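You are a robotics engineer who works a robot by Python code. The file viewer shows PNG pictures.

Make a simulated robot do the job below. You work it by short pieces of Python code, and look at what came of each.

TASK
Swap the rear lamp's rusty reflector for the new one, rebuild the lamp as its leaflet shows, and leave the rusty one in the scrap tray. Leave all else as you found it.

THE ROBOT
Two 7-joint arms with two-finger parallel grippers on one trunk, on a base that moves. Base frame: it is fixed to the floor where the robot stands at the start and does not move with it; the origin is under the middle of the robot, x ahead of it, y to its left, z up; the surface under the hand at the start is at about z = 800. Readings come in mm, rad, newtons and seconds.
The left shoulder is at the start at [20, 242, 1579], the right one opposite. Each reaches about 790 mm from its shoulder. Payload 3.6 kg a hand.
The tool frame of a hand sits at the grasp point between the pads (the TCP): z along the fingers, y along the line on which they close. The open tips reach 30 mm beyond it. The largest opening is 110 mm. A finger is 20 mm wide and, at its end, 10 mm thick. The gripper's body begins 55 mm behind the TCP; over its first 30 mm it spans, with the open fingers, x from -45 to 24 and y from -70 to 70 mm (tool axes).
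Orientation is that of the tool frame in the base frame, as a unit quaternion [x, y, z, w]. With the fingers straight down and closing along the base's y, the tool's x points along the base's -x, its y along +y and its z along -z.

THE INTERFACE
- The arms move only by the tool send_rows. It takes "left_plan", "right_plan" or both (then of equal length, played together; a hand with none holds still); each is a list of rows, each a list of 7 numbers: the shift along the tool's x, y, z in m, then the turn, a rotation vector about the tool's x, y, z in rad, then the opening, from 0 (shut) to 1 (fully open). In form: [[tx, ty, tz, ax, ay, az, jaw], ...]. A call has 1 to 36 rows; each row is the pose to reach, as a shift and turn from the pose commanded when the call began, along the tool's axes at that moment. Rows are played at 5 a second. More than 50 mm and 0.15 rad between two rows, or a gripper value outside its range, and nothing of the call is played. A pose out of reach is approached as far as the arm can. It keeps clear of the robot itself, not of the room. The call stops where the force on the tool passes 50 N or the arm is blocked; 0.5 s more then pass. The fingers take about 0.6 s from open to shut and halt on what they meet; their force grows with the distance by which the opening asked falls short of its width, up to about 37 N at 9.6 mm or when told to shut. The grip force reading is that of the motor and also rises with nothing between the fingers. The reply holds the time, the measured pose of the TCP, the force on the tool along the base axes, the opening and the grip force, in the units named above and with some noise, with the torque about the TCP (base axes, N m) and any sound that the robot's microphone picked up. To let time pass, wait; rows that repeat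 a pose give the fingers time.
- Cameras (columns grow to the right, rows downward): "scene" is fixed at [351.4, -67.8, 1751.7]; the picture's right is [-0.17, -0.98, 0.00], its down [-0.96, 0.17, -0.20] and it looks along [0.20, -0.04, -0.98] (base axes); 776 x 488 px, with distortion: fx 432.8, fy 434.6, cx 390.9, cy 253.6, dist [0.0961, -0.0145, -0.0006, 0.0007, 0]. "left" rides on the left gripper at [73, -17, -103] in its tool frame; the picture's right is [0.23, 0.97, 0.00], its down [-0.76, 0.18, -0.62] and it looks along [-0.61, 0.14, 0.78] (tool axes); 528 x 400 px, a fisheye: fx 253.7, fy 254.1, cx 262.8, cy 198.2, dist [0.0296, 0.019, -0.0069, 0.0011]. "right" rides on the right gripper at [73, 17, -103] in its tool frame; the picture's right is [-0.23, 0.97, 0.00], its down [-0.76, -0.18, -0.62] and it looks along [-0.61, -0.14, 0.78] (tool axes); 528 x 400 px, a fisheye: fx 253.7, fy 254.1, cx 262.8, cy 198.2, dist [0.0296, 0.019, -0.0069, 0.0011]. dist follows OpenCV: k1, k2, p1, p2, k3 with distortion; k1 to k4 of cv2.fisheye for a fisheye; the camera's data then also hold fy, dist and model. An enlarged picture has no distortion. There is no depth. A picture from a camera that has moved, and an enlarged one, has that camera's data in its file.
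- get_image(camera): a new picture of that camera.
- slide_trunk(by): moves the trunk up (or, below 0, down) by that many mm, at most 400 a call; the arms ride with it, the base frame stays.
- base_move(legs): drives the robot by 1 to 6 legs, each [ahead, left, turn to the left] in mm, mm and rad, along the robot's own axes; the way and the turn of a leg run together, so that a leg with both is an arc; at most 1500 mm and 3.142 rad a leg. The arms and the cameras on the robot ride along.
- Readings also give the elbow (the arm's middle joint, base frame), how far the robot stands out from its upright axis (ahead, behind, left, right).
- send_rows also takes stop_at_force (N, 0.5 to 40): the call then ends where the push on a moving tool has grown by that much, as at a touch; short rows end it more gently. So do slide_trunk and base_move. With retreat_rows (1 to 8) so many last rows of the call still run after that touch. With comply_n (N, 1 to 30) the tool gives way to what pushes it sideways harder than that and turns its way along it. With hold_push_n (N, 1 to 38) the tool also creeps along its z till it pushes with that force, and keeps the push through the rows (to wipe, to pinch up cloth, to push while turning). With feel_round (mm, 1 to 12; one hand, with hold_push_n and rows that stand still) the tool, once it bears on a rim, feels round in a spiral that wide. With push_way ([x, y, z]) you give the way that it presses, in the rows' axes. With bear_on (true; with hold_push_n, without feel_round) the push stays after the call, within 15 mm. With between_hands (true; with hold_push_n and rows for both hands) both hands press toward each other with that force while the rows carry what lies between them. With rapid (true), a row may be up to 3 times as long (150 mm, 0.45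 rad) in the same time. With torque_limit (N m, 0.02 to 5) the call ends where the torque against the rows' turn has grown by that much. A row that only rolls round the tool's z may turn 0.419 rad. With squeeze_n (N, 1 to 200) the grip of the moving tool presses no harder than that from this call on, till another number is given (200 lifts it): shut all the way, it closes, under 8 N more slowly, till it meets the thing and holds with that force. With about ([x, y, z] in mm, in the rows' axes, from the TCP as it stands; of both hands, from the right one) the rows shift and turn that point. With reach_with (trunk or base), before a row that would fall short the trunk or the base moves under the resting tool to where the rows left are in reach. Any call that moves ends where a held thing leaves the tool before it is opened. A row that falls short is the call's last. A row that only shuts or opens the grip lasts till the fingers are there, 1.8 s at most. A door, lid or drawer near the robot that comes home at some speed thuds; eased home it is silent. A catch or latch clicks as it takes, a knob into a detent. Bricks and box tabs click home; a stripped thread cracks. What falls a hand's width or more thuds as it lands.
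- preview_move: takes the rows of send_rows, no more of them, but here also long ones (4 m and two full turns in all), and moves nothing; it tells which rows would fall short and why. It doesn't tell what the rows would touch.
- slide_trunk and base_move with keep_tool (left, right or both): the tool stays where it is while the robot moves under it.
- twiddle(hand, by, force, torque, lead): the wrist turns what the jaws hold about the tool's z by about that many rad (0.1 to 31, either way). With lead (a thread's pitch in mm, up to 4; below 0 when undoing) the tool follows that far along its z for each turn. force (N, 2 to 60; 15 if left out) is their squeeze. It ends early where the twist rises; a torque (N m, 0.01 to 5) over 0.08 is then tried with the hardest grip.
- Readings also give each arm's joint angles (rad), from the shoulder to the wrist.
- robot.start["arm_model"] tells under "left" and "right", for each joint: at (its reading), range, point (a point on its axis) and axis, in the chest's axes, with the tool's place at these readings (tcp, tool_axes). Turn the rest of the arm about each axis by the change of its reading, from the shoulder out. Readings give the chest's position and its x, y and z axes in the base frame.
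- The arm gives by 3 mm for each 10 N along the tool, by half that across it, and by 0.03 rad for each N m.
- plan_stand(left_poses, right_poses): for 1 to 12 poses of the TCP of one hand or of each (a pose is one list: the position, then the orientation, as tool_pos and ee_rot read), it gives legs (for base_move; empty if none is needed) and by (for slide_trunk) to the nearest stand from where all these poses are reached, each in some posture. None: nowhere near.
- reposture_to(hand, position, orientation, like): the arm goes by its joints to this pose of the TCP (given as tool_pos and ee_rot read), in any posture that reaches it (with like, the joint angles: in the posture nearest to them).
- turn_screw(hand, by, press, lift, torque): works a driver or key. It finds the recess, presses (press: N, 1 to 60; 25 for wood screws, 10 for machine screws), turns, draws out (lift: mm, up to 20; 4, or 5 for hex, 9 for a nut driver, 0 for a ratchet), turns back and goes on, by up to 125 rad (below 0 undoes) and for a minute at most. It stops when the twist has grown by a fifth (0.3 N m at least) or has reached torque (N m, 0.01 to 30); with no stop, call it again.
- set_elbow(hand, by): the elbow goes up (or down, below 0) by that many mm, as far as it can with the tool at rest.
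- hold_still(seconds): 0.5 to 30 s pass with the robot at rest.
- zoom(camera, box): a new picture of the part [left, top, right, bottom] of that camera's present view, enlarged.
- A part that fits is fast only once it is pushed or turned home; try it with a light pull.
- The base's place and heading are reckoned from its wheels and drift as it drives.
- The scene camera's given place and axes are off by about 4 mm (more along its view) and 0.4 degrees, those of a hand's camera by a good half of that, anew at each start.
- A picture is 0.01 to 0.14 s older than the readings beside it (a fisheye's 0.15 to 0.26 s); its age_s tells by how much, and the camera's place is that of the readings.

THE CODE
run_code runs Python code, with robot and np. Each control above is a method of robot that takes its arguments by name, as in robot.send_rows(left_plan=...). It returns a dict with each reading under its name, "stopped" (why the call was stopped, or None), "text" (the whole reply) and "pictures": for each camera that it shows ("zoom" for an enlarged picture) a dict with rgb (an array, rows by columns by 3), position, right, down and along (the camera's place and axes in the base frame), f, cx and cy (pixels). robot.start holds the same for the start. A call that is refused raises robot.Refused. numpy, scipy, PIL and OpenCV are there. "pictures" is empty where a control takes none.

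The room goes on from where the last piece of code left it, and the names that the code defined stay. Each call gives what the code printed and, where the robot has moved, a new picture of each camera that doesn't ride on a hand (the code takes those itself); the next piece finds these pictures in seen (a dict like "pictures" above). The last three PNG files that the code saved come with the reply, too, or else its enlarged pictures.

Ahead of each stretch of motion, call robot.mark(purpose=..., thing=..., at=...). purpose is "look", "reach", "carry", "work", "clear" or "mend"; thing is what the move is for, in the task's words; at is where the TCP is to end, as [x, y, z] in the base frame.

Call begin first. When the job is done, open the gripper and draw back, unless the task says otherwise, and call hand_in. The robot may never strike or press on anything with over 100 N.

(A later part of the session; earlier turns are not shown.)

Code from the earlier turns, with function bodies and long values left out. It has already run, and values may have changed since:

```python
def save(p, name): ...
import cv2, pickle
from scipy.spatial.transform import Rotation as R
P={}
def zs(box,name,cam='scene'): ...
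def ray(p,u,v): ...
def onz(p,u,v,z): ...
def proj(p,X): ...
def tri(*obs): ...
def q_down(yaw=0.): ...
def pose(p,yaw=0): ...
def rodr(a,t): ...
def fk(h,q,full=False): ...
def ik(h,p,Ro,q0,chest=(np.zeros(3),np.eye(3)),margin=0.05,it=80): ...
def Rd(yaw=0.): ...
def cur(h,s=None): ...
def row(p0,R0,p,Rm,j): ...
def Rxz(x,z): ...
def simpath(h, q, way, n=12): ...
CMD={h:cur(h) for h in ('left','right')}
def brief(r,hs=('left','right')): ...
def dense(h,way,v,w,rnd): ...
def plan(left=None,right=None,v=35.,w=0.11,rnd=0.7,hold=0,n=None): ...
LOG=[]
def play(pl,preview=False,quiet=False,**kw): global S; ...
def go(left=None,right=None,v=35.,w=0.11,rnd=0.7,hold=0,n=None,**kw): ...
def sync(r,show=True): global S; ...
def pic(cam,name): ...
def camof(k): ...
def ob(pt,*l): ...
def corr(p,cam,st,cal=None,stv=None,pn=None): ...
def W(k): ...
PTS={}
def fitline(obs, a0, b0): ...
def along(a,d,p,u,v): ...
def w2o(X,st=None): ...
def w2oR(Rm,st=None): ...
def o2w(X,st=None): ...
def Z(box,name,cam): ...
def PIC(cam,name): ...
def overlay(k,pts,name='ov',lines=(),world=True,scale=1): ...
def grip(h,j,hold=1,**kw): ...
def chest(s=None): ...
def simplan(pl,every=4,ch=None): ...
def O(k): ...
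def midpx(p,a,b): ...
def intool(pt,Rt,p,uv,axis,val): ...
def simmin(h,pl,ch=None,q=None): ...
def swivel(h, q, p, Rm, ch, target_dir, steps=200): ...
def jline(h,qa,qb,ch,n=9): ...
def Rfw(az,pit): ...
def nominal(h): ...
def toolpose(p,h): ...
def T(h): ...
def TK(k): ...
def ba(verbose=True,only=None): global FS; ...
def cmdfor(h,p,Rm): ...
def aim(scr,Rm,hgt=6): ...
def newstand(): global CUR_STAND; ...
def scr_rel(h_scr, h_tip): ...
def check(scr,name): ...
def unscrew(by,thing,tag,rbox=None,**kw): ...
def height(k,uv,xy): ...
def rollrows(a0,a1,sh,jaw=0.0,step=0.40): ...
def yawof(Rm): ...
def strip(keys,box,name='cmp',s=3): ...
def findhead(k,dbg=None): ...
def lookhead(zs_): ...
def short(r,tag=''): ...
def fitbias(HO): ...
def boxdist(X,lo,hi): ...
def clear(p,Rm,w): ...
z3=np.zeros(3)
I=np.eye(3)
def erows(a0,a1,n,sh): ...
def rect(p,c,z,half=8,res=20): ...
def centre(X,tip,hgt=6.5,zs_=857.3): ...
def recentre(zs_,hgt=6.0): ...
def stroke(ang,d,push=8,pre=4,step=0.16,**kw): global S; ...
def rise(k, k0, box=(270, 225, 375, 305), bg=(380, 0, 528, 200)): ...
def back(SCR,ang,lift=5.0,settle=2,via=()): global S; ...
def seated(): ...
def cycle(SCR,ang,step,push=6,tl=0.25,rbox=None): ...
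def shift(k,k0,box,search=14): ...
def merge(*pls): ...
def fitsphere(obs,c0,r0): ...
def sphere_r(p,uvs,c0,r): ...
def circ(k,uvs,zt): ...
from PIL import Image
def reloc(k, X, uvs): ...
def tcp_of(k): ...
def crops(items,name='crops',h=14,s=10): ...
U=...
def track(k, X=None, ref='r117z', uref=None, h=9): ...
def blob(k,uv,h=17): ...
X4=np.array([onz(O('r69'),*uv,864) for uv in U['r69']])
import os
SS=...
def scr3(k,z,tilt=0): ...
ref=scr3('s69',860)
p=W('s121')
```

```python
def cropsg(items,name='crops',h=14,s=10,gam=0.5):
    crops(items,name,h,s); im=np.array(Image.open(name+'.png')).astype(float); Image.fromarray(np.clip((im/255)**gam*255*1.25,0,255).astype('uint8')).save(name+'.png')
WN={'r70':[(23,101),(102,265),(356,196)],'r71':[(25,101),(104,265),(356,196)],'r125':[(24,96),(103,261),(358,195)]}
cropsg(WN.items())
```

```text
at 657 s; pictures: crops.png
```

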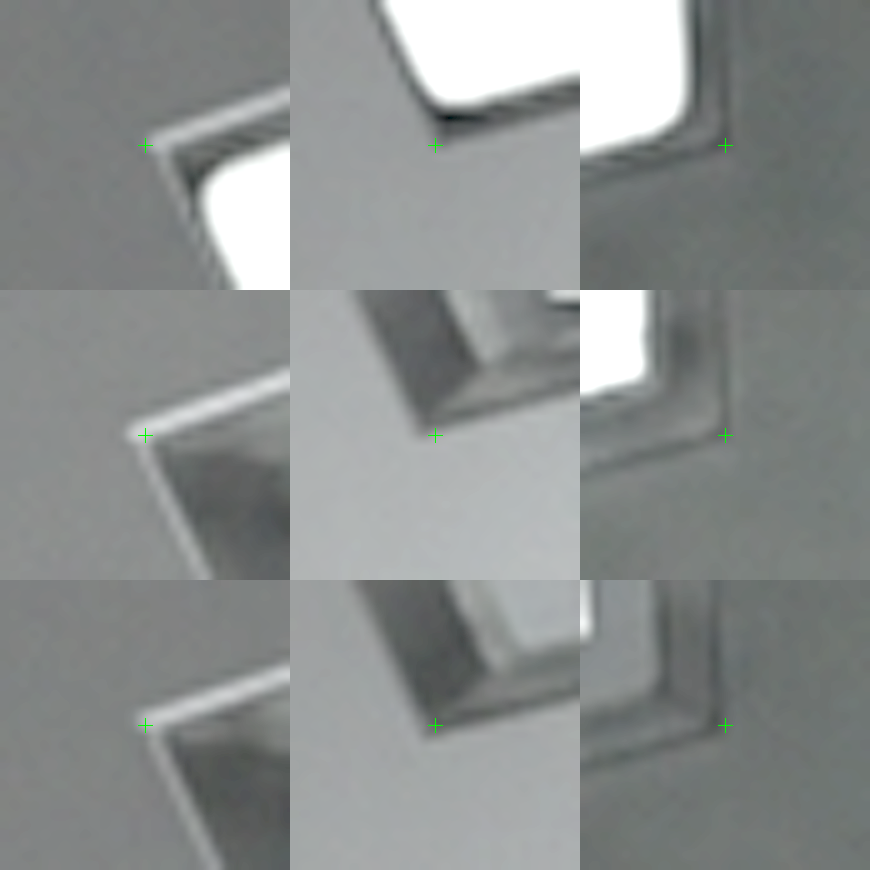

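```python
WN={'r70':[(23.3,100.9),(102.2,265.2),(356.2,196.2)],'r71':[(23.5,100.8),(102.5,265.2),(356,196)],'r125':[(23.7,95.5),(102.2,262.1),(357.4,195.3)]}
def rig2(A,B):
    a,b=A.mean(0),B.mean(0); H=(A-a).T@(B-b); th=np.arctan2(H[0,1]-H[1,0],H[0,0]+H[1,1]); return th,a,b
WT={k:np.array([intool(z3,I,TK(k),uv,2,32) for uv in WN[k]]) for k in WN}
for k in WT: print(k,WT[k][:,:2].ravel())
th,a,b=rig2(WT['r70'][:,:2],WT['r125'][:,:2]); c_,s_=np.cos(th),np.sin(th); print('in tool: rot',th*1000,'shift at centre',b-np.array([[c_,-s_],[s_,c_]])@a)
for k in ('r70','r71','r125'):
    d,e=reloc(k,X4,U[k]); t=tcp_of(k); Wd=(t[1]@WT[k].T).T+t[0]+d; print(k,Wd[:,:2].ravel(),'lens',X4[:,:2].ravel())
    Lt=np.array([intool(z3,I,TK(k),uv,2,t[0][2]+d[2]-864) for uv in U[k]])
    th,a,b=rig2(Lt[:,:2],WT[k][:,:2]); print('   window vs lens in tool: rot',round(th*1000,1),'shift',b-a)
```

```text
r70 [ 97.1  -47.23  50.84 -46.85  51.51  45.26]
r71 [ 97.11 -47.16  50.81 -46.74  51.58  45.2 ]
r125 [ 98.1  -46.4   51.81 -46.33  51.67  45.66]
in tool: rot 8.72984930778172 shift at centre [0.57 0.  ]
r70 [ 485.73 -269.76  485.68 -223.49  393.57 -223.51] lens [ 484.83 -268.81  484.94 -224.74  394.61 -224.57]
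   window vs lens in tool: rot 4.9 shift [-0.42 -0.15]
r71 [ 486.69 -269.51  486.6  -223.21  394.66 -223.34] lens [ 484.83 -268.81  484.94 -224.74  394.61 -224.57]
   window vs lens in tool: rot 1.3 shift [-0.66 -1.15]
r125 [ 486.36 -269.87  486.47 -223.58  394.48 -223.09] lens [ 484.83 -268.81  484.94 -224.74  394.61 -224.57]
   window vs lens in tool: rot 13.6 shift [-0.66 -0.8 ]
at 657 s; pictures: none, as the robot has not moved
```

```python
p0,R0=CMD['right']
R1=R.from_rotvec([-0.003,0,0.0065]).as_matrix()@R0
r=go(right=[(p0+[-1.0,-0.1,-7],R1,0,1)],v=2,hold=3)
def stacklook(n):
    Z([130,0,400,240],'r%d'%n,'right'); Z([335,262,420,345],'s%d'%n,'scene'); Z([470,235,545,330],'s%db'%n,'scene')
stacklook(126)
def match(ref,k,uref,guess,h=9,R_=10):
    g=lambda n: cv2.cvtColor(P[n]['rgb'],cv2.COLOR_RGB2GRAY).astype(np.float32)
    A,B=g(ref),g(k); out=[]; sc=[]
    for u0,uv in zip(uref,guess):
        t=cv2.resize(cv2.getRectSubPix(A,(2*h+1,2*h+1),tuple(map(float,u0))),None,fx=5,fy=5,interpolation=cv2.INTER_CUBIC)
        H=h+R_; w=cv2.resize(cv2.getRectSubPix(B,(2*H+1,2*H+1),tuple(map(float,uv))),None,fx=5,fy=5,interpolation=cv2.INTER_CUBIC)
        m=cv2.matchTemplate(w,t,cv2.TM_CCOEFF_NORMED); _,s,_,l=cv2.minMaxLoc(m)
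        out.append(np.array(uv)+np.array(l)/5-R_); sc.append(round(s,2))
    return out,sc
def stackpose(n,refr='r71',refs='s125'):
    k='r%d'%n
    U[k],sc=match(refr,k,U[refr],proj(O(k),X4),h=5)
    d,e=reloc(k,X4,U[k]); t=tcp_of(k); tp=t[0]+d
    WN[k],sw=match('r125',k,WN['r125'],WN['r125'],h=5,R_=6)
    wt=np.array([intool(z3,I,TK(k),uv,2,32) for uv in WN[k]])
    th,a,b=rig2(WT['r70'][:,:2],wt[:,:2]); c_,s_=np.cos(th),np.sin(th)
    rv=R.from_matrix(t[1]@tcp_of('r69')[1].T).as_rotvec()
    print('tcp',tp,'d home',tp-[439.25,-172.4,886.06],'res',round(e,2),sc,sw,'rot',(rv*1000).round(1),'frame in tool rot',round(th*1000,1),'shift',b-np.array([[c_,-s_],[s_,c_]])@a)
    z=857+tp[2]-886.06
    g=[proj(W('s%d'%n),[[494.8,1.1,z],[384.7,1.6,z]]),proj(W('s%db'%n),[[493.3,-343.8,z]])]
    SS['s%d'%n],s1=match(refs,'s%d'%n,SS[refs],g[0],h=12,R_=12); SS['s%db'%n],s2=match(refs+'b','s%db'%n,SS[refs+'b'],g[1],h=12,R_=12)
    print('screws',(scr3('s%d'%n,z,rv[0])-ref)[:,:2].ravel(),s1,s2)
stackpose(126)
```

```text
t 658.8 stopped: None
  right [ 439.7 -171.2  913.5] dp [0.2 1.4 1.5] dr(mrad) [ 7.  1. -4.] F [0.5, 0.3, -3.3] T [-0.02, 0.02, 0.01] w 89.3 gf 29.2
     q [ 0.55  0.76 -1.12  2.08  1.4  -1.94  0.21] elbow [302.8, -423.8, 1120.7]
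  base [133.1, 6.5, 0.006] out [419.0, 317.0, 616.0, 509.0] chest [151.7, 8.8, 1328.1] [0.9987, 0.007, -0.051]
  >> right joints allow a turn about the tool's z of: [2.793, -3.142]
  >> stops so far: 1
tcp [ 439.12 -171.01  912.32] d home [-0.13  1.39 26.26] res 0.68 [0.99, 1.0, 0.99] [1.0, 1.0, 0.98] rot [3.9 0.2 2.5] frame in tool rot 8.7 shift [ 0.58 -0.02]
screws [ 0.43  0.46  0.93  1.02 -1.47 -0.82] [0.98, 0.99] [0.99]
at 659 s; pictures: scene, r126.png, s126.png, s126b.png
```

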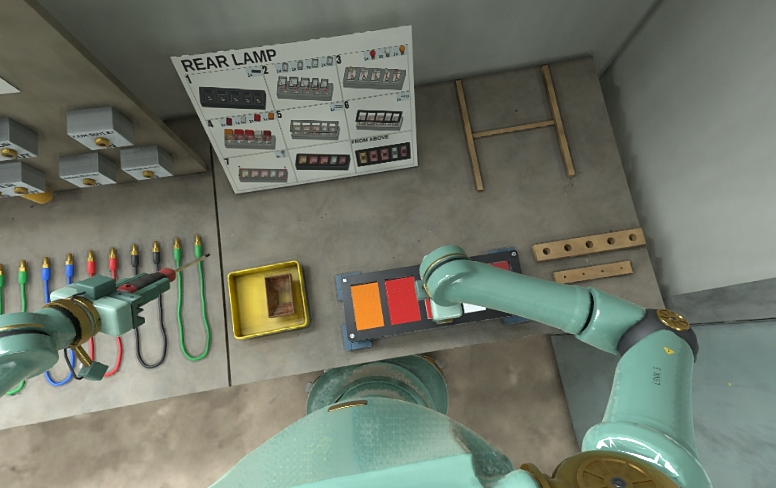

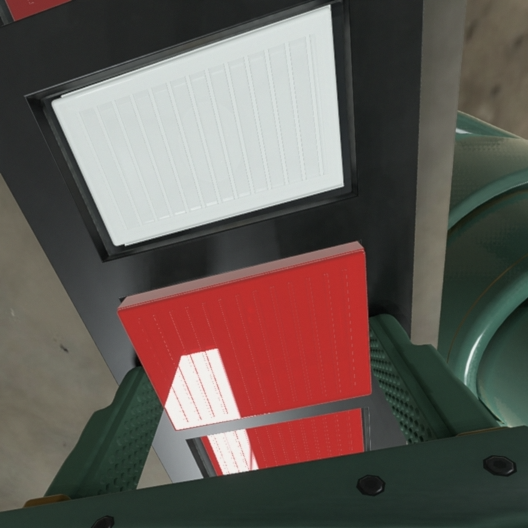

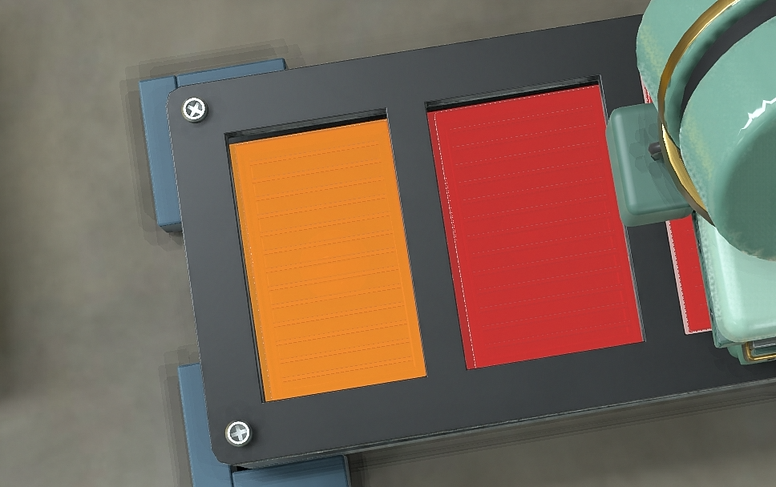

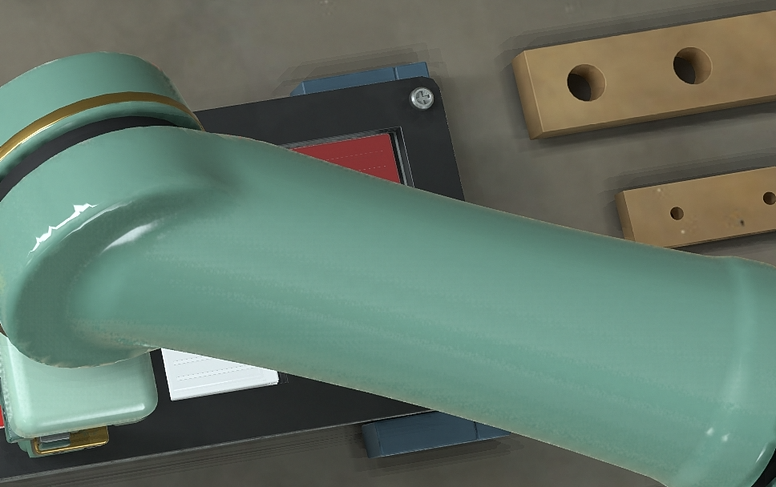

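```python
p0,R0=CMD['right']
R1=R.from_rotvec([-0.002,0,0.0065]).as_matrix()@R0
r=go(right=[(p0+[0.3,-0.8,-1.5],R1,0,1)],v=2,hold=3)
stacklook(127); stackpose(127)
```

```text
t 660.3 stopped: None
  right [ 439.7 -171.   909.6] dp [-0.1  2.4 -0.9] dr(mrad) [ 2.  6. -2.] F [-0.5, 0.1, -3.6] T [-0.02, -0.03, -0.02] w 89.3 gf 29.1
     q [ 0.55  0.75 -1.13  2.08  1.39 -1.94  0.2 ] elbow [299.9, -424.1, 1117.6]
  base [133.1, 6.5, 0.006] out [419.0, 317.0, 616.0, 508.0] chest [151.7, 8.8, 1328.1] [0.9987, 0.007, -0.051]
  >> right joints allow a turn about the tool's z of: [3.316, -3.142]
  >> stops so far: 1
tcp [ 439.15 -171.89  910.33] d home [-0.1   0.51 24.27] res 0.66 [0.94, 1.0, 0.99] [1.0, 1.0, 0.96] rot [-4.7  3.1 11.8] frame in tool rot 8.7 shift [0.57 0.  ]
screws [-0.99 -0.21 -0.49 -0.58  0.08 -1.34] [0.98, 0.98] [0.99]
at 660 s; pictures: scene, r127.png, s127.png, s127b.png
```

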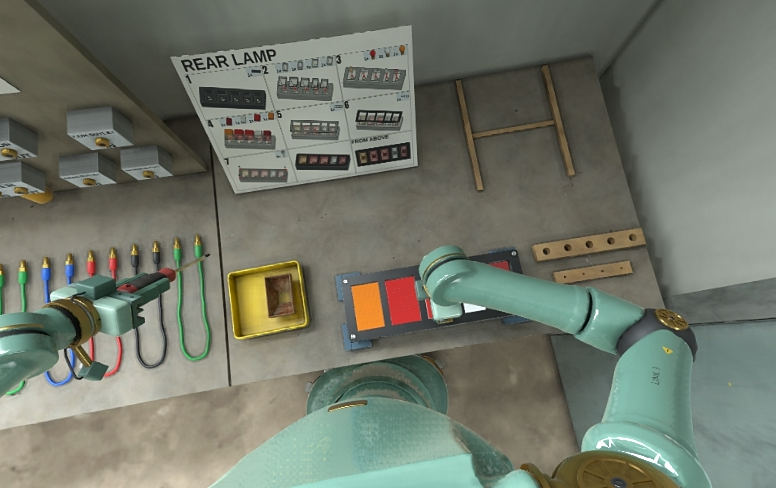

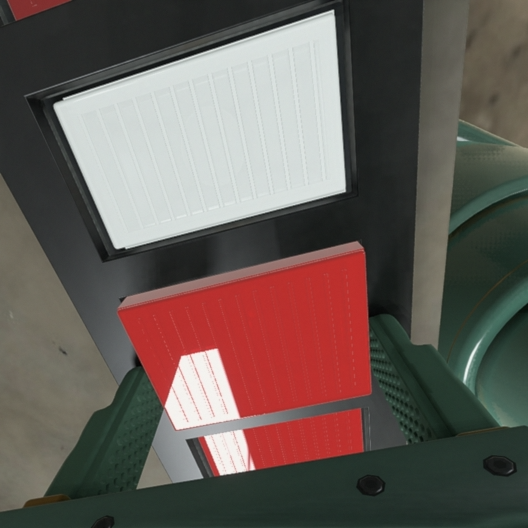

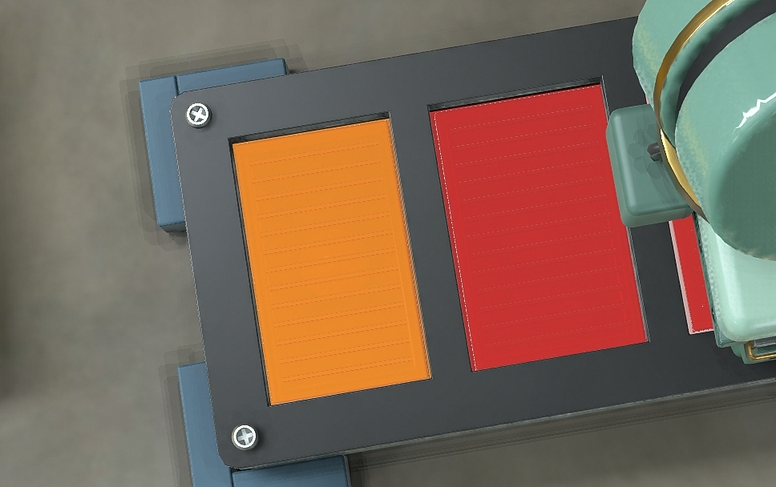

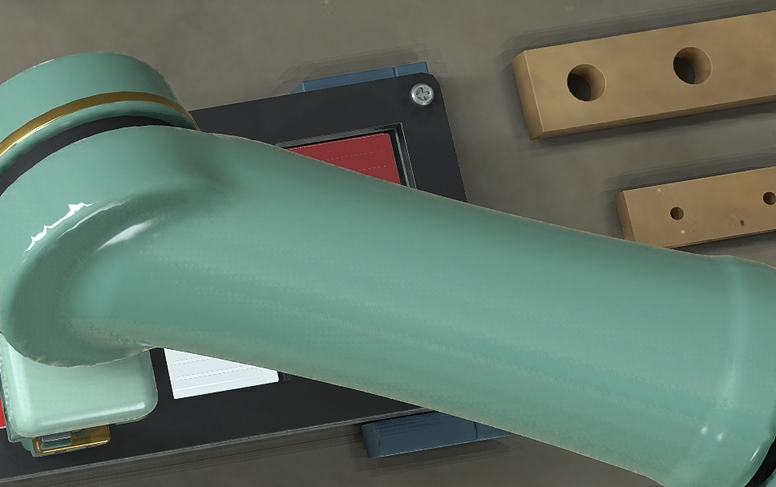

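```python
p0,R0=CMD['right']
r=go(right=[(p0+[0.3,0.1,-12],R0,0,1)],v=1.6,hold=2,stop_at_force=2.2)
stacklook(128); stackpose(128,refr='r70')
```

```text
t 662.1 stopped: stopped in row 6 (right hand): the force on the tool changed by as much as was asked; the commanded pose now lies on the row's line, as far along as the tool got
  right [ 441.  -170.6  906.2] dp [0. 0. 0.] dr(mrad) [0. 0. 0.] F [-0.2, -1.4, -2.6] T [0.02, 0.0, 0.0] w 89.3 gf 28.9
     q [ 0.52  0.74 -1.1   2.06  1.38 -1.94  0.18] elbow [299.1, -421.1, 1113.6]
  base [133.1, 6.5, 0.006] out [419.0, 317.0, 615.0, 505.0] chest [151.6, 8.8, 1328.4] [0.9987, 0.0071, -0.0507]
  >> right joints allow a turn about the tool's z of: [3.316, -3.142]
  >> stops so far: 1
  >> stopped in row 6 (right hand): the force on the tool changed by as much as was asked; the commanded pose now lies on the row's line, as far along as the tool got
tcp [ 440.38 -171.64  906.06] d home [ 1.13  0.76 20.  ] res 1.07 [0.91, 0.98, 0.99] [0.99, 1.0, 0.78] rot [-4.   3.5 12.4] frame in tool rot 9.0 shift [ 0.4  -0.05]
screws [-0.13  0.48  0.41  0.08  1.13 -0.64] [0.97, 0.97] [0.99]
at 662 s; pictures: scene, r128.png, s128.png, s128b.png
```

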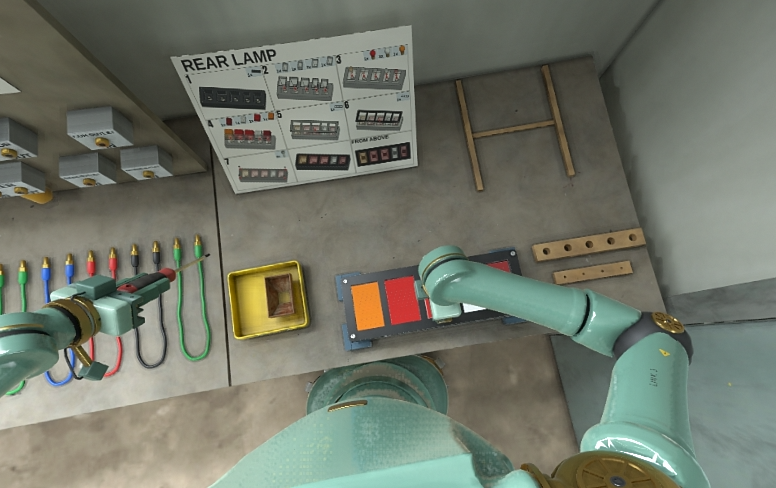

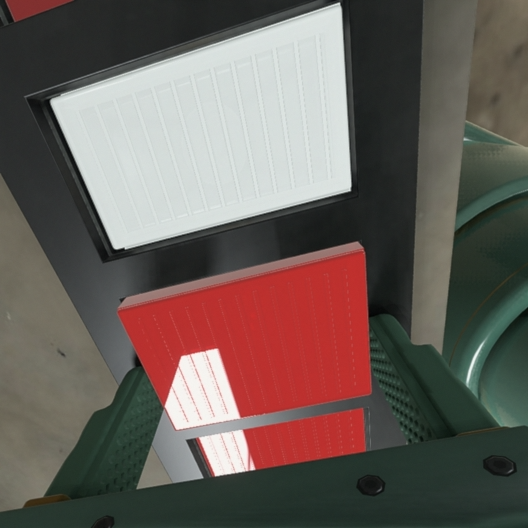

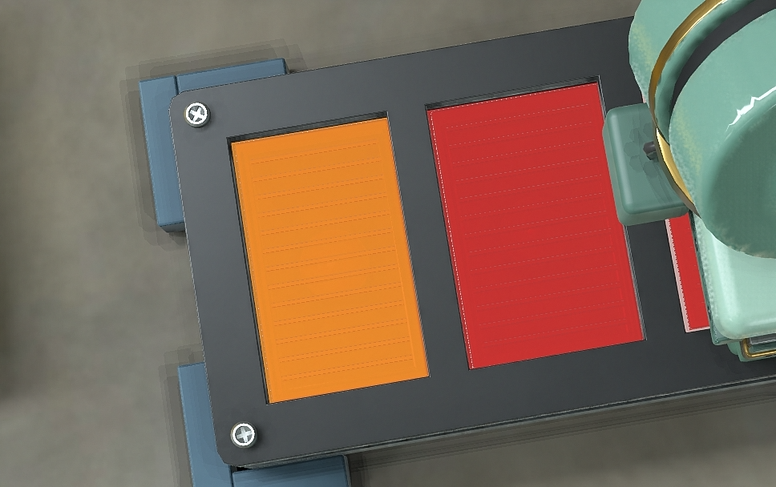

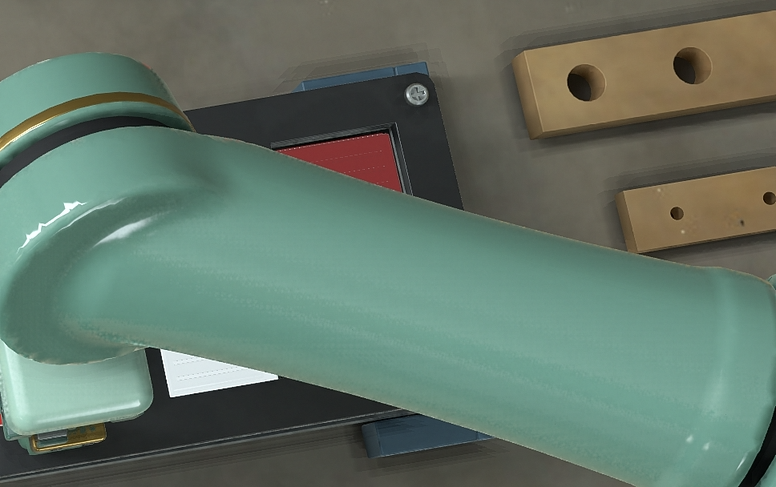

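```python
p0,R0=CMD['right']
r=go(right=[(p0+[-0.7,-0.3,-1.5],R0,0,0.6),(p0+[-0.7,-0.3,-7],R0,0,1)],v=1.5,hold=2,stop_at_force=4)
stacklook(129); stackpose(129,refr='r70')
```

```text
t 664.2 stopped: None
  right [ 440.2 -171.9  899.4] dp [-0.1 -1.   0.2] dr(mrad) [ 3.  0. -0.] F [0.3, 0.4, -2.9] T [0.0, 0.01, 0.0] w 89.3 gf 29.2
     q [ 0.51  0.73 -1.1   2.04  1.35 -1.92  0.16] elbow [296.1, -423.3, 1110.1]
  base [133.1, 6.5, 0.006] out [419.0, 317.0, 615.0, 504.0] chest [151.7, 8.8, 1328.4] [0.9987, 0.007, -0.0508]
  >> right joints allow a turn about the tool's z of: [3.316, -3.142]
  >> stops so far: 1
tcp [ 440.01 -172.35  899.45] d home [ 0.76  0.05 13.39] res 1.04 [0.98, 0.96, 1.0] [1.0, 1.0, 0.6] rot [-2.6  2.8 11.8] frame in tool rot 22.7 shift [-0.18 -1.  ]
screws [-0.53 -0.39  0.01 -0.7   0.37 -1.6 ] [0.96, 0.97] [0.98]
at 664 s; pictures: scene, r129.png, s129.png, s129b.png
```

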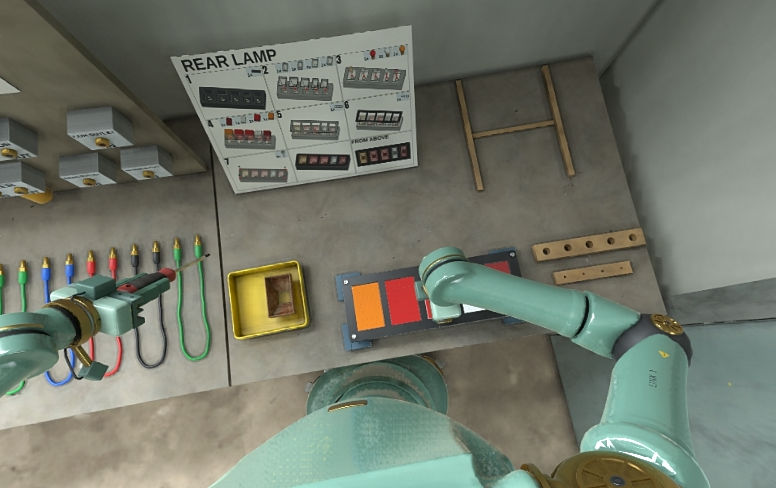

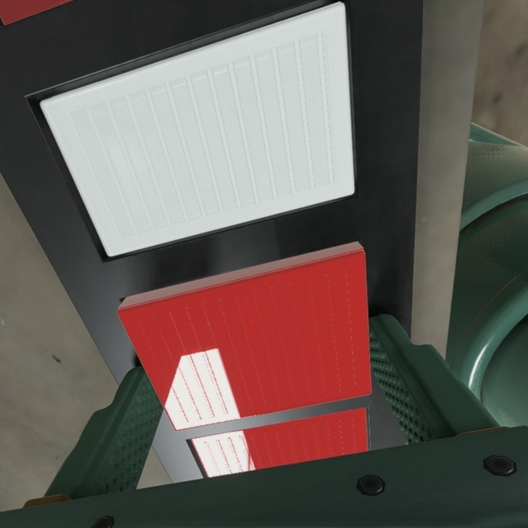

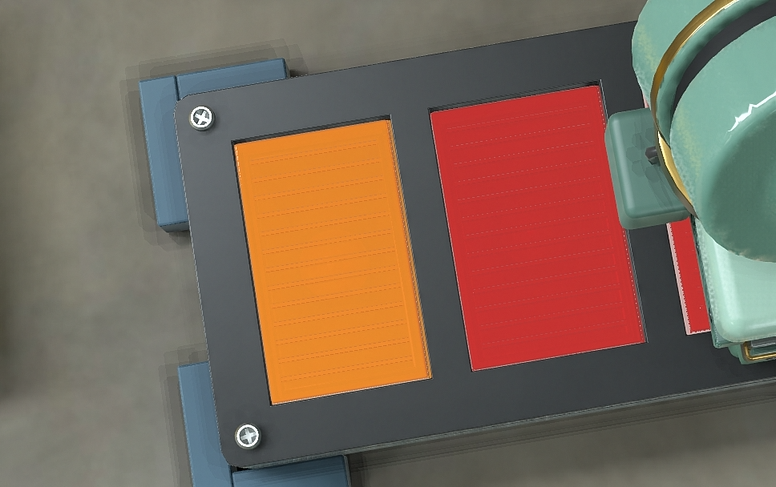

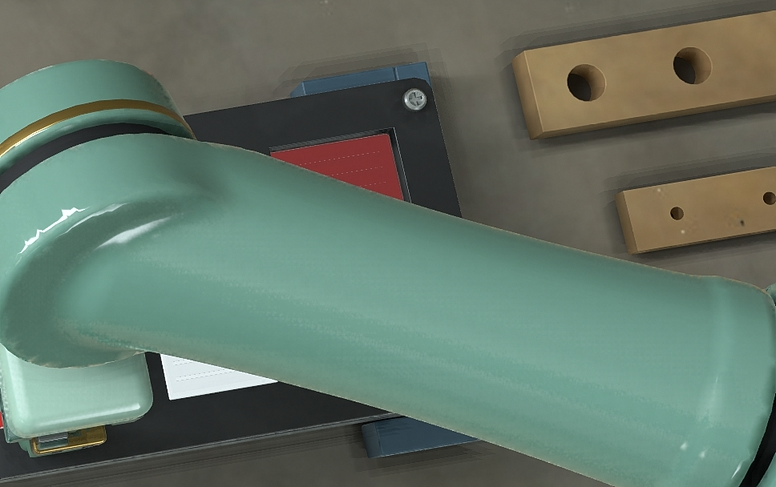

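```python
p0,R0=CMD['right']
r=go(right=[(p0+[-0.3,0.5,-2],R0,0,0.7),(p0+[-0.3,0.6,-16],R0,0,1)],v=1.6,stop_at_force=6)
stacklook(130); stackpose(130,refr='r69')
```

```text
t 667.3 stopped: stopped in row 13 (right hand): the force on the tool changed by as much as was asked; the commanded pose now lies on the row's line, as far along as the tool got
  right [ 440.7 -171.   885.8] dp [0. 0. 0.] dr(mrad) [0. 0. 0.] F [-1.1, -1.1, -1.7] T [0.05, -0.01, -0.04] w 89.3 gf 28.9
     q [ 0.49  0.73 -1.11  2.01  1.3  -1.87  0.12] elbow [293.0, -417.5, 1104.8]
  base [133.1, 6.5, 0.006] out [419.0, 317.0, 615.0, 502.0] chest [151.4, 8.7, 1328.4] [0.9987, 0.0071, -0.0506]
  >> right joints allow a turn about the tool's z of: [3.491, -3.142]
  >> stops so far: 1
  >> stopped in row 13 (right hand): the force on the tool changed by as much as was asked; the commanded pose now lies on the row's line, as far along as the tool got
tcp [ 439.35 -171.69  886.33] d home [0.1  0.71 0.27] res 0.29 [1.0, 1.0, 1.0] [0.22, 0.24, 0.17] rot [0.8 0.1 9.2] frame in tool rot -24.9 shift [1.1  1.35]
screws [ 0.15  0.36 -0.11  0.29  0.46 -1.39] [0.94, 0.96] [0.97]
at 667 s; pictures: scene, r130.png, s130.png, s130b.png
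```

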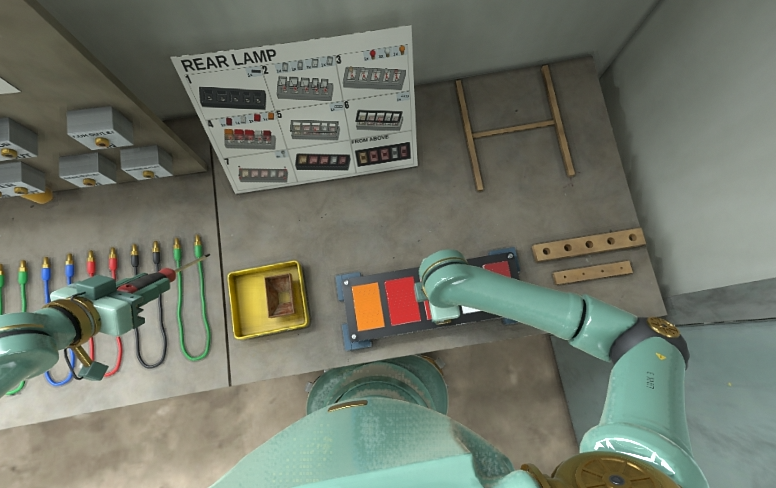

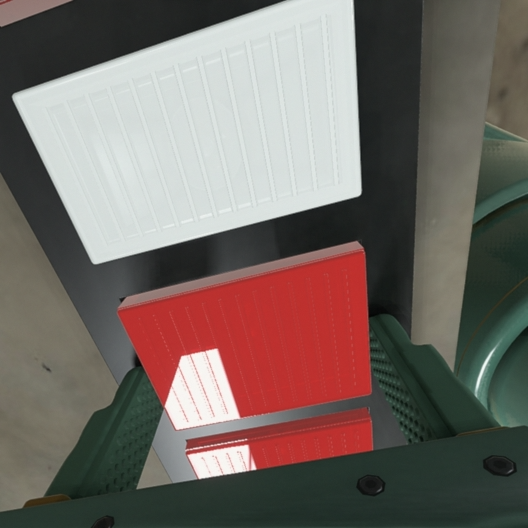

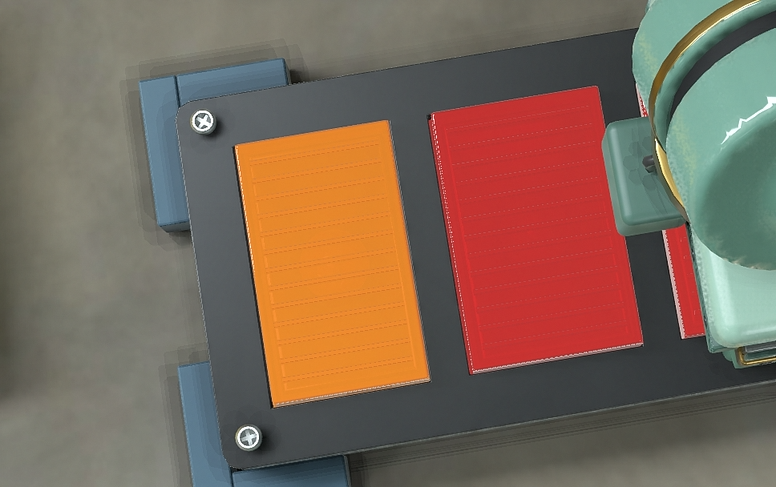

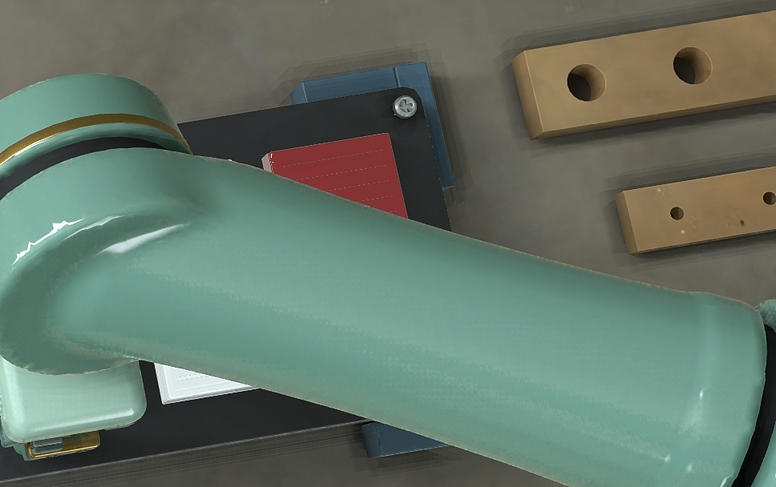

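```python
print(scr3('s130',860)-ref)
def diffim(a,b):
    A=cv2.cvtColor(P[a]['rgb'],cv2.COLOR_RGB2GRAY).astype(float); B=cv2.cvtColor(P[b]['rgb'],cv2.COLOR_RGB2GRAY).astype(float)
    f=lambda x:np.clip((x/255)**0.6*255*1.2,0,255)
    return np.dstack([f(A),f(B),f(B)]).astype('uint8')
d1=diffim('s69','s130')[80:487,160:460]; d2=diffim('s69b','s130b')[50:250,300:460]
Image.fromarray(cv2.resize(d1,None,fx=2.5,fy=2.5,interpolation=cv2.INTER_CUBIC)).save('d1.png'); Image.fromarray(cv2.resize(d2,None,fx=4,fy=4,interpolation=cv2.INTER_CUBIC)).save('d2.png')
```

```text
[[-0.27  0.15  0.  ]
 [-0.21  0.08  0.  ]
 [-0.   -0.51  0.  ]]
at 667 s; pictures: d1.png, d2.png
```

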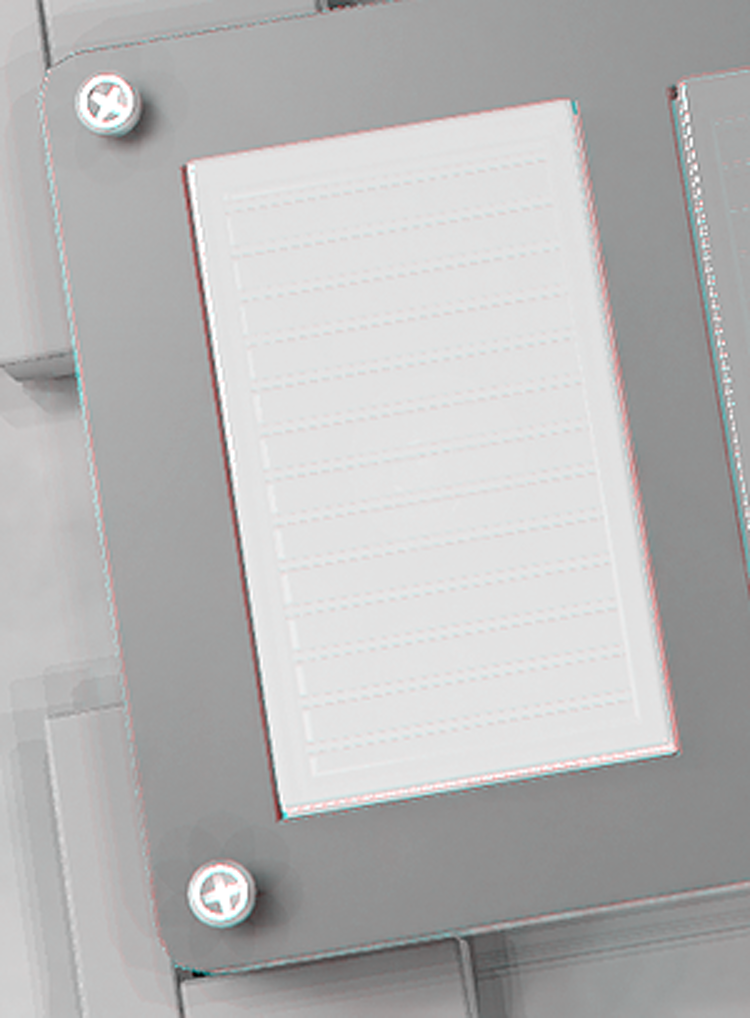

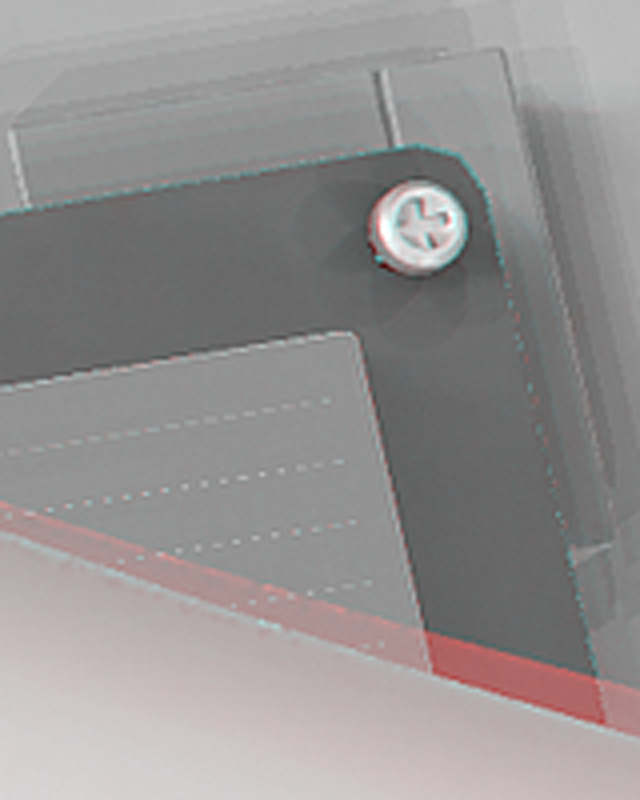

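```python
import re
print(len(LOG)); print(LOG[-1])
def gv(t,key):
    for l in t.split('\n'):
        if l.startswith(key): return l[len(key):].strip(' :=')
last=None
for i,t in enumerate(LOG):
    try:
        key=(gv(t,'robot x, y, heading'),)
        if i%3==0 or i<25: print(i,gv(t,'time_s'),'L',gv(t,'left_tool_pos'),gv(t,'left_joint angles'),'R',gv(t,'right_tool_pos'),key[0],gv(t,'chest position'))
    except Exception as e: print(i,e)
```

```text
8.7, 1029.3] [0.59, 0.202, -1.049, 1.555, 1.307, -2.079, 1.127] R [234.3, -548.8, 903.0] [143.0, -211.2, -0.451] [146.1, -215.2, 1463.1]
15 88.6 L [494.9, -340.2, 1030.0] [0.593, 0.197, -1.049, 1.548, 1.306, -2.077, 1.127] R [234.2, -548.8, 903.1] [143.0, -211.2, -0.451] [146.0, -215.2, 1463.1]
16 137.7 L [493.2, -340.9, 1030.0] [0.457, 0.098, -0.841, 1.545, 1.197, -2.217, 2.501] R [234.2, -548.8, 903.1] [143.0, -211.2, -0.451] [145.9, -215.1, 1462.8]
17 138.6 L [494.3, -342.3, 1033.2] [0.461, 0.094, -0.838, 1.545, 1.204, -2.227, 2.506] R [234.2, -548.8, 903.1] [143.0, -211.2, -0.451] [145.9, -215.2, 1462.9]
18 189.0 L [494.2, -340.1, 1030.8] [0.524, 0.152, -0.942, 1.545, 1.26, -2.152, 2.274] R [234.2, -548.9, 903.1] [143.0, -211.2, -0.451] [145.9, -215.2, 1462.9]
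19 192.5 L [494.9, -340.4, 1027.2] [0.815, 0.278, -1.363, 1.539, 1.419, -1.834, -2.335] R [234.2, -548.7, 903.2] [143.0, -211.2, -0.451] [145.9, -214.9, 1462.8]
20 196.3 L [494.7, -340.7, 1027.1] [0.534, 0.161, -0.97, 1.543, 1.243, -2.121, 2.274] R [233.9, -548.7, 903.2] [143.0, -211.2, -0.451] [145.4, -215.0, 1462.9]
21 197.4 L [492.6, -340.2, 1031.7] [0.534, 0.162, -0.967, 1.562, 1.267, -2.15, 2.297] R [234.2, -548.9, 903.2] [143.0, -211.2, -0.451] [145.9, -215.2, 1462.8]
22 201.2 L [495.8, -339.7, 1030.2] [0.838, 0.283, -1.391, 1.539, 1.435, -1.808, -2.335] R [234.3, -548.9, 903.0] [143.0, -211.2, -0.451] [146.0, -215.4, 1463.6]
23 205.3 L [494.1, -343.6, 1021.0] [0.562, 0.166, -1.018, 1.506, 1.25, -2.072, 2.21] R [234.1, -548.9, 903.1] [143.0, -211.2, -0.451] [145.8, -215.2, 1463.6]
24 208.5 L [448.8, -322.7, 1015.2] [0.368, 0.244, -1.129, 1.805, 0.81, -1.998, 2.494] R [234.1, -548.9, 903.1] [143.0, -211.2, -0.451] [146.3, -215.5, 1464.1]
27 214.5 L [492.1, -343.3, 1026.1] [0.51, 0.136, -0.939, 1.532, 1.218, -2.14, 2.552] R [234.1, -548.9, 903.1] [143.0, -211.2, -0.451] [146.4, -215.4, 1463.9]
30 220.0 L [385.5, -338.3, 1029.5] [0.522, 0.176, -1.258, 1.761, 1.299, -2.155, 1.466] R [234.2, -548.8, 903.1] [143.0, -211.2, -0.451] [146.4, -215.4, 1463.9]
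33 327.4 L [385.1, -341.1, 1027.1] [0.464, 0.15, -1.183, 1.742, 1.286, -2.203, 2.367] R [234.1, -548.8, 903.1] [143.0, -211.2, -0.451] [146.3, -215.4, 1464.1]
36 339.9 L [384.5, -343.4, 1031.5] [0.874, 0.201, -1.639, 1.742, 1.424, -1.813, -2.3] R [234.3, -548.8, 903.1] [143.0, -211.2, -0.451] [146.5, -215.4, 1464.4]
39 358.9 L [382.9, -339.6, 1024.2] [0.52, 0.171, -1.267, 1.735, 1.279, -2.128, 2.072] R [233.9, -548.5, 903.3] [143.0, -211.2, -0.451] [144.9, -215.8, 1464.8]
42 370.2 L [499.1, -341.8, 1022.4] [0.805, 0.267, -1.356, 1.51, 1.4, -1.826, -0.475] R [234.0, -548.6, 903.2] [143.0, -211.2, -0.451] [145.3, -215.0, 1464.3]
45 379.4 L [501.7, 50.5, 1056.3] [0.668, 0.236, -1.114, 1.625, 1.429, -2.131, 2.498] R [365.2, -252.2, 901.6] [133.0, 6.8, 0.006] [137.3, 7.3, 1464.4]
48 395.0 L [495.9, 0.1, 1029.5] [0.911, 0.145, -1.511, 1.438, 1.457, -1.74, -2.398] R [364.9, -251.0, 901.1] [133.1, 6.5, 0.006] [137.2, 9.2, 1464.4]
51 407.3 L [493.3, 2.9, 1021.2] [0.632, 0.084, -1.15, 1.435, 1.264, -2.005, 2.227] R [364.5, -250.5, 901.5] [133.1, 6.5, 0.006] [136.8, 9.1, 1464.8]
54 419.0 L [497.7, 2.1, 1029.2] [0.916, 0.148, -1.518, 1.445, 1.457, -1.738, -2.393] R [364.5, -250.9, 902.9] [133.1, 6.5, 0.006] [136.1, 8.4, 1464.6]
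57 434.6 L [493.5, 2.1, 1023.7] [0.648, 0.089, -1.169, 1.438, 1.279, -2.002, 2.246] R [364.4, -250.9, 902.9] [133.1, 6.5, 0.006] [135.9, 8.4, 1464.6]
60 446.2 L [499.2, 5.1, 1030.4] [0.857, 0.155, -1.428, 1.456, 1.433, -1.812, -0.841] R [364.5, -251.0, 902.8] [133.1, 6.5, 0.006] [136.1, 8.1, 1464.6]
63 455.4 L [386.4, 2.4, 1027.5] [0.894, 0.202, -1.712, 1.796, 1.405, -1.784, -1.957] R [364.5, -250.9, 902.9] [133.1, 6.5, 0.006] [136.1, 8.4, 1464.8]
66 471.3 L [384.6, 2.8, 1021.0] [0.492, 0.183, -1.302, 1.785, 1.262, -2.138, 2.402] R [364.4, -250.8, 903.0] [133.1, 6.5, 0.006] [137.0, 8.8, 1465.1]
69 482.9 L [385.2, 3.1, 1029.8] [0.929, 0.208, -1.747, 1.808, 1.41, -1.744, -2.162] R [364.5, -251.0, 902.9] [133.1, 6.5, 0.006] [137.9, 8.8, 1464.8]
72 496.2 L [383.7, 4.1, 1022.0] [0.565, 0.206, -1.379, 1.796, 1.295, -2.077, 2.442] R [364.3, -251.1, 902.9] [133.1, 6.5, 0.006] [137.0, 9.8, 1463.1]
75 506.1 L [384.9, 3.2, 1022.9] [0.578, 0.195, -1.391, 1.785, 1.307, -2.082, 2.449] R [364.2, -250.7, 903.1] [133.1, 6.5, 0.006] [136.6, 9.0, 1464.3]
78 519.6 L [523.3, 323.6, 1149.3] [0.545, 1.356, -0.99, 2.094, 1.325, -0.794, 0.6] R [439.3, -169.5, 1070.4] [133.1, 6.5, 0.006] [139.0, 8.1, 1465.4]
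81 525.1 L [518.0, 322.9, 1014.9] [0.408, 1.391, -0.836, 2.154, 1.288, -0.787, 0.623] R [440.4, -171.5, 885.3] [133.1, 6.5, 0.006] [152.4, 9.4, 1329.2]
84 532.4 L [518.2, 322.7, 1014.8] [0.408, 1.391, -0.836, 2.154, 1.288, -0.787, 0.623] R [591.1, -342.0, 875.8] [133.1, 6.5, 0.006] [151.6, 8.4, 1329.9]
87 539.0 L [518.1, 322.9, 1014.9] [0.408, 1.393, -0.834, 2.155, 1.288, -0.787, 0.625] R [441.3, -104.9, 924.2] [133.1, 6.5, 0.006] [151.5, 8.7, 1329.4]
90 543.5 L [518.1, 322.9, 1014.9] [0.408, 1.393, -0.834, 2.155, 1.288, -0.787, 0.625] R [439.8, -106.1, 890.6] [133.1, 6.5, 0.006] [151.5, 8.7, 1329.4]
93 548.6 L [518.1, 323.0, 1014.8] [0.408, 1.391, -0.836, 2.154, 1.288, -0.787, 0.625] R [585.8, 16.6, 838.1] [133.1, 6.5, 0.006] [151.4, 8.9, 1329.8]
96 555.9 L [518.0, 322.8, 1014.9] [0.408, 1.391, -0.836, 2.154, 1.288, -0.787, 0.625] R [441.9, -105.3, 865.0] [133.1, 6.5, 0.006] [151.3, 8.6, 1329.8]
99 563.0 L [518.1, 322.8, 1014.9] [0.408, 1.391, -0.836, 2.154, 1.288, -0.787, 0.625] R [499.8, -431.8, 877.9] [133.1, 6.5, 0.006] [151.4, 8.6, 1329.9]
102 567.6 L [517.9, 322.8, 1014.9] [0.408, 1.391, -0.836, 2.154, 1.288, -0.787, 0.625] R [500.4, -431.2, 870.6] [133.1, 6.5, 0.006] [151.2, 8.6, 1329.9]
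105 573.1 L [518.0, 322.8, 1014.9] [0.408, 1.391, -0.834, 2.155, 1.288, -0.787, 0.625] R [438.0, -102.7, 901.2] [133.1, 6.5, 0.006] [151.4, 8.7, 1329.6]
108 579.0 L [518.1, 322.9, 1014.9] [0.408, 1.391, -0.834, 2.155, 1.288, -0.787, 0.625] R [440.0, -104.0, 898.2] [133.1, 6.5, 0.006] [151.4, 8.7, 1329.6]
111 586.0 L [518.1, 323.0, 1014.8] [0.408, 1.391, -0.836, 2.154, 1.286, -0.785, 0.623] R [493.3, 142.7, 870.8] [133.1, 6.5, 0.006] [151.4, 8.9, 1330.1]
114 593.2 L [518.2, 322.9, 1014.8] [0.408, 1.391, -0.836, 2.154, 1.286, -0.785, 0.623] R [609.4, -89.2, 867.1] [133.1, 6.5, 0.006] [151.5, 8.7, 1330.1]
117 601.5 L [517.8, 322.8, 1015.0] [0.408, 1.391, -0.836, 2.154, 1.288, -0.787, 0.625] R [440.6, -103.7, 879.6] [133.1, 6.5, 0.006] [151.1, 8.7, 1329.9]
120 607.4 L [518.1, 322.9, 1014.9] [0.408, 1.391, -0.836, 2.154, 1.288, -0.787, 0.625] R [440.0, -105.1, 872.0] [133.1, 6.5, 0.006] [152.3, 10.3, 1329.4]
123 614.0 L [518.0, 322.8, 1014.9] [0.408, 1.391, -0.836, 2.154, 1.288, -0.787, 0.625] R [499.9, -431.0, 851.9] [133.1, 6.5, 0.006] [152.2, 10.2, 1329.4]
126 623.1 L [518.1, 323.0, 1014.8] [0.408, 1.391, -0.834, 2.155, 1.288, -0.787, 0.625] R [439.8, -106.5, 862.5] [133.1, 6.5, 0.006] [152.3, 10.5, 1329.1]
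129 626.5 L [518.4, 323.6, 1015.2] [0.408, 1.393, -0.834, 2.155, 1.288, -0.787, 0.625] R [442.2, -104.7, 858.4] [133.1, 6.5, 0.006] [151.9, 10.6, 1329.1]
132 631.1 L [519.2, 323.1, 1015.7] [0.408, 1.391, -0.834, 2.155, 1.288, -0.787, 0.625] R [582.5, 18.3, 864.4] [133.1, 6.5, 0.006] [152.4, 10.4, 1329.1]
135 637.7 L [519.2, 323.0, 1015.8] [0.408, 1.393, -0.834, 2.155, 1.288, -0.787, 0.625] R [436.9, -102.3, 897.0] [133.1, 6.5, 0.006] [152.3, 10.3, 1328.9]
138 642.2 L [519.4, 323.1, 1015.7] [0.408, 1.393, -0.834, 2.155, 1.288, -0.787, 0.625] R [439.9, -107.9, 880.2] [133.2, 6.5, 0.006] [151.9, 9.1, 1328.1]
141 648.6 L [519.2, 322.9, 1015.8] [0.408, 1.393, -0.834, 2.155, 1.288, -0.787, 0.625] R [591.1, -343.8, 847.2] [133.1, 6.5, 0.006] [151.6, 8.8, 1328.1]
144 656.9 L [519.3, 323.0, 1015.7] [0.408, 1.393, -0.834, 2.155, 1.288, -0.787, 0.625] R [442.1, -171.5, 919.5] [133.1, 6.5, 0.006] [151.8, 8.8, 1328.1]
147 662.1 L [519.2, 322.9, 1015.7] [0.408, 1.391, -0.836, 2.154, 1.288, -0.787, 0.625] R [441.0, -170.6, 906.2] [133.1, 6.5, 0.006] [151.6, 8.8, 1328.4]
at 667 s; pictures: none, as the robot has not moved
```

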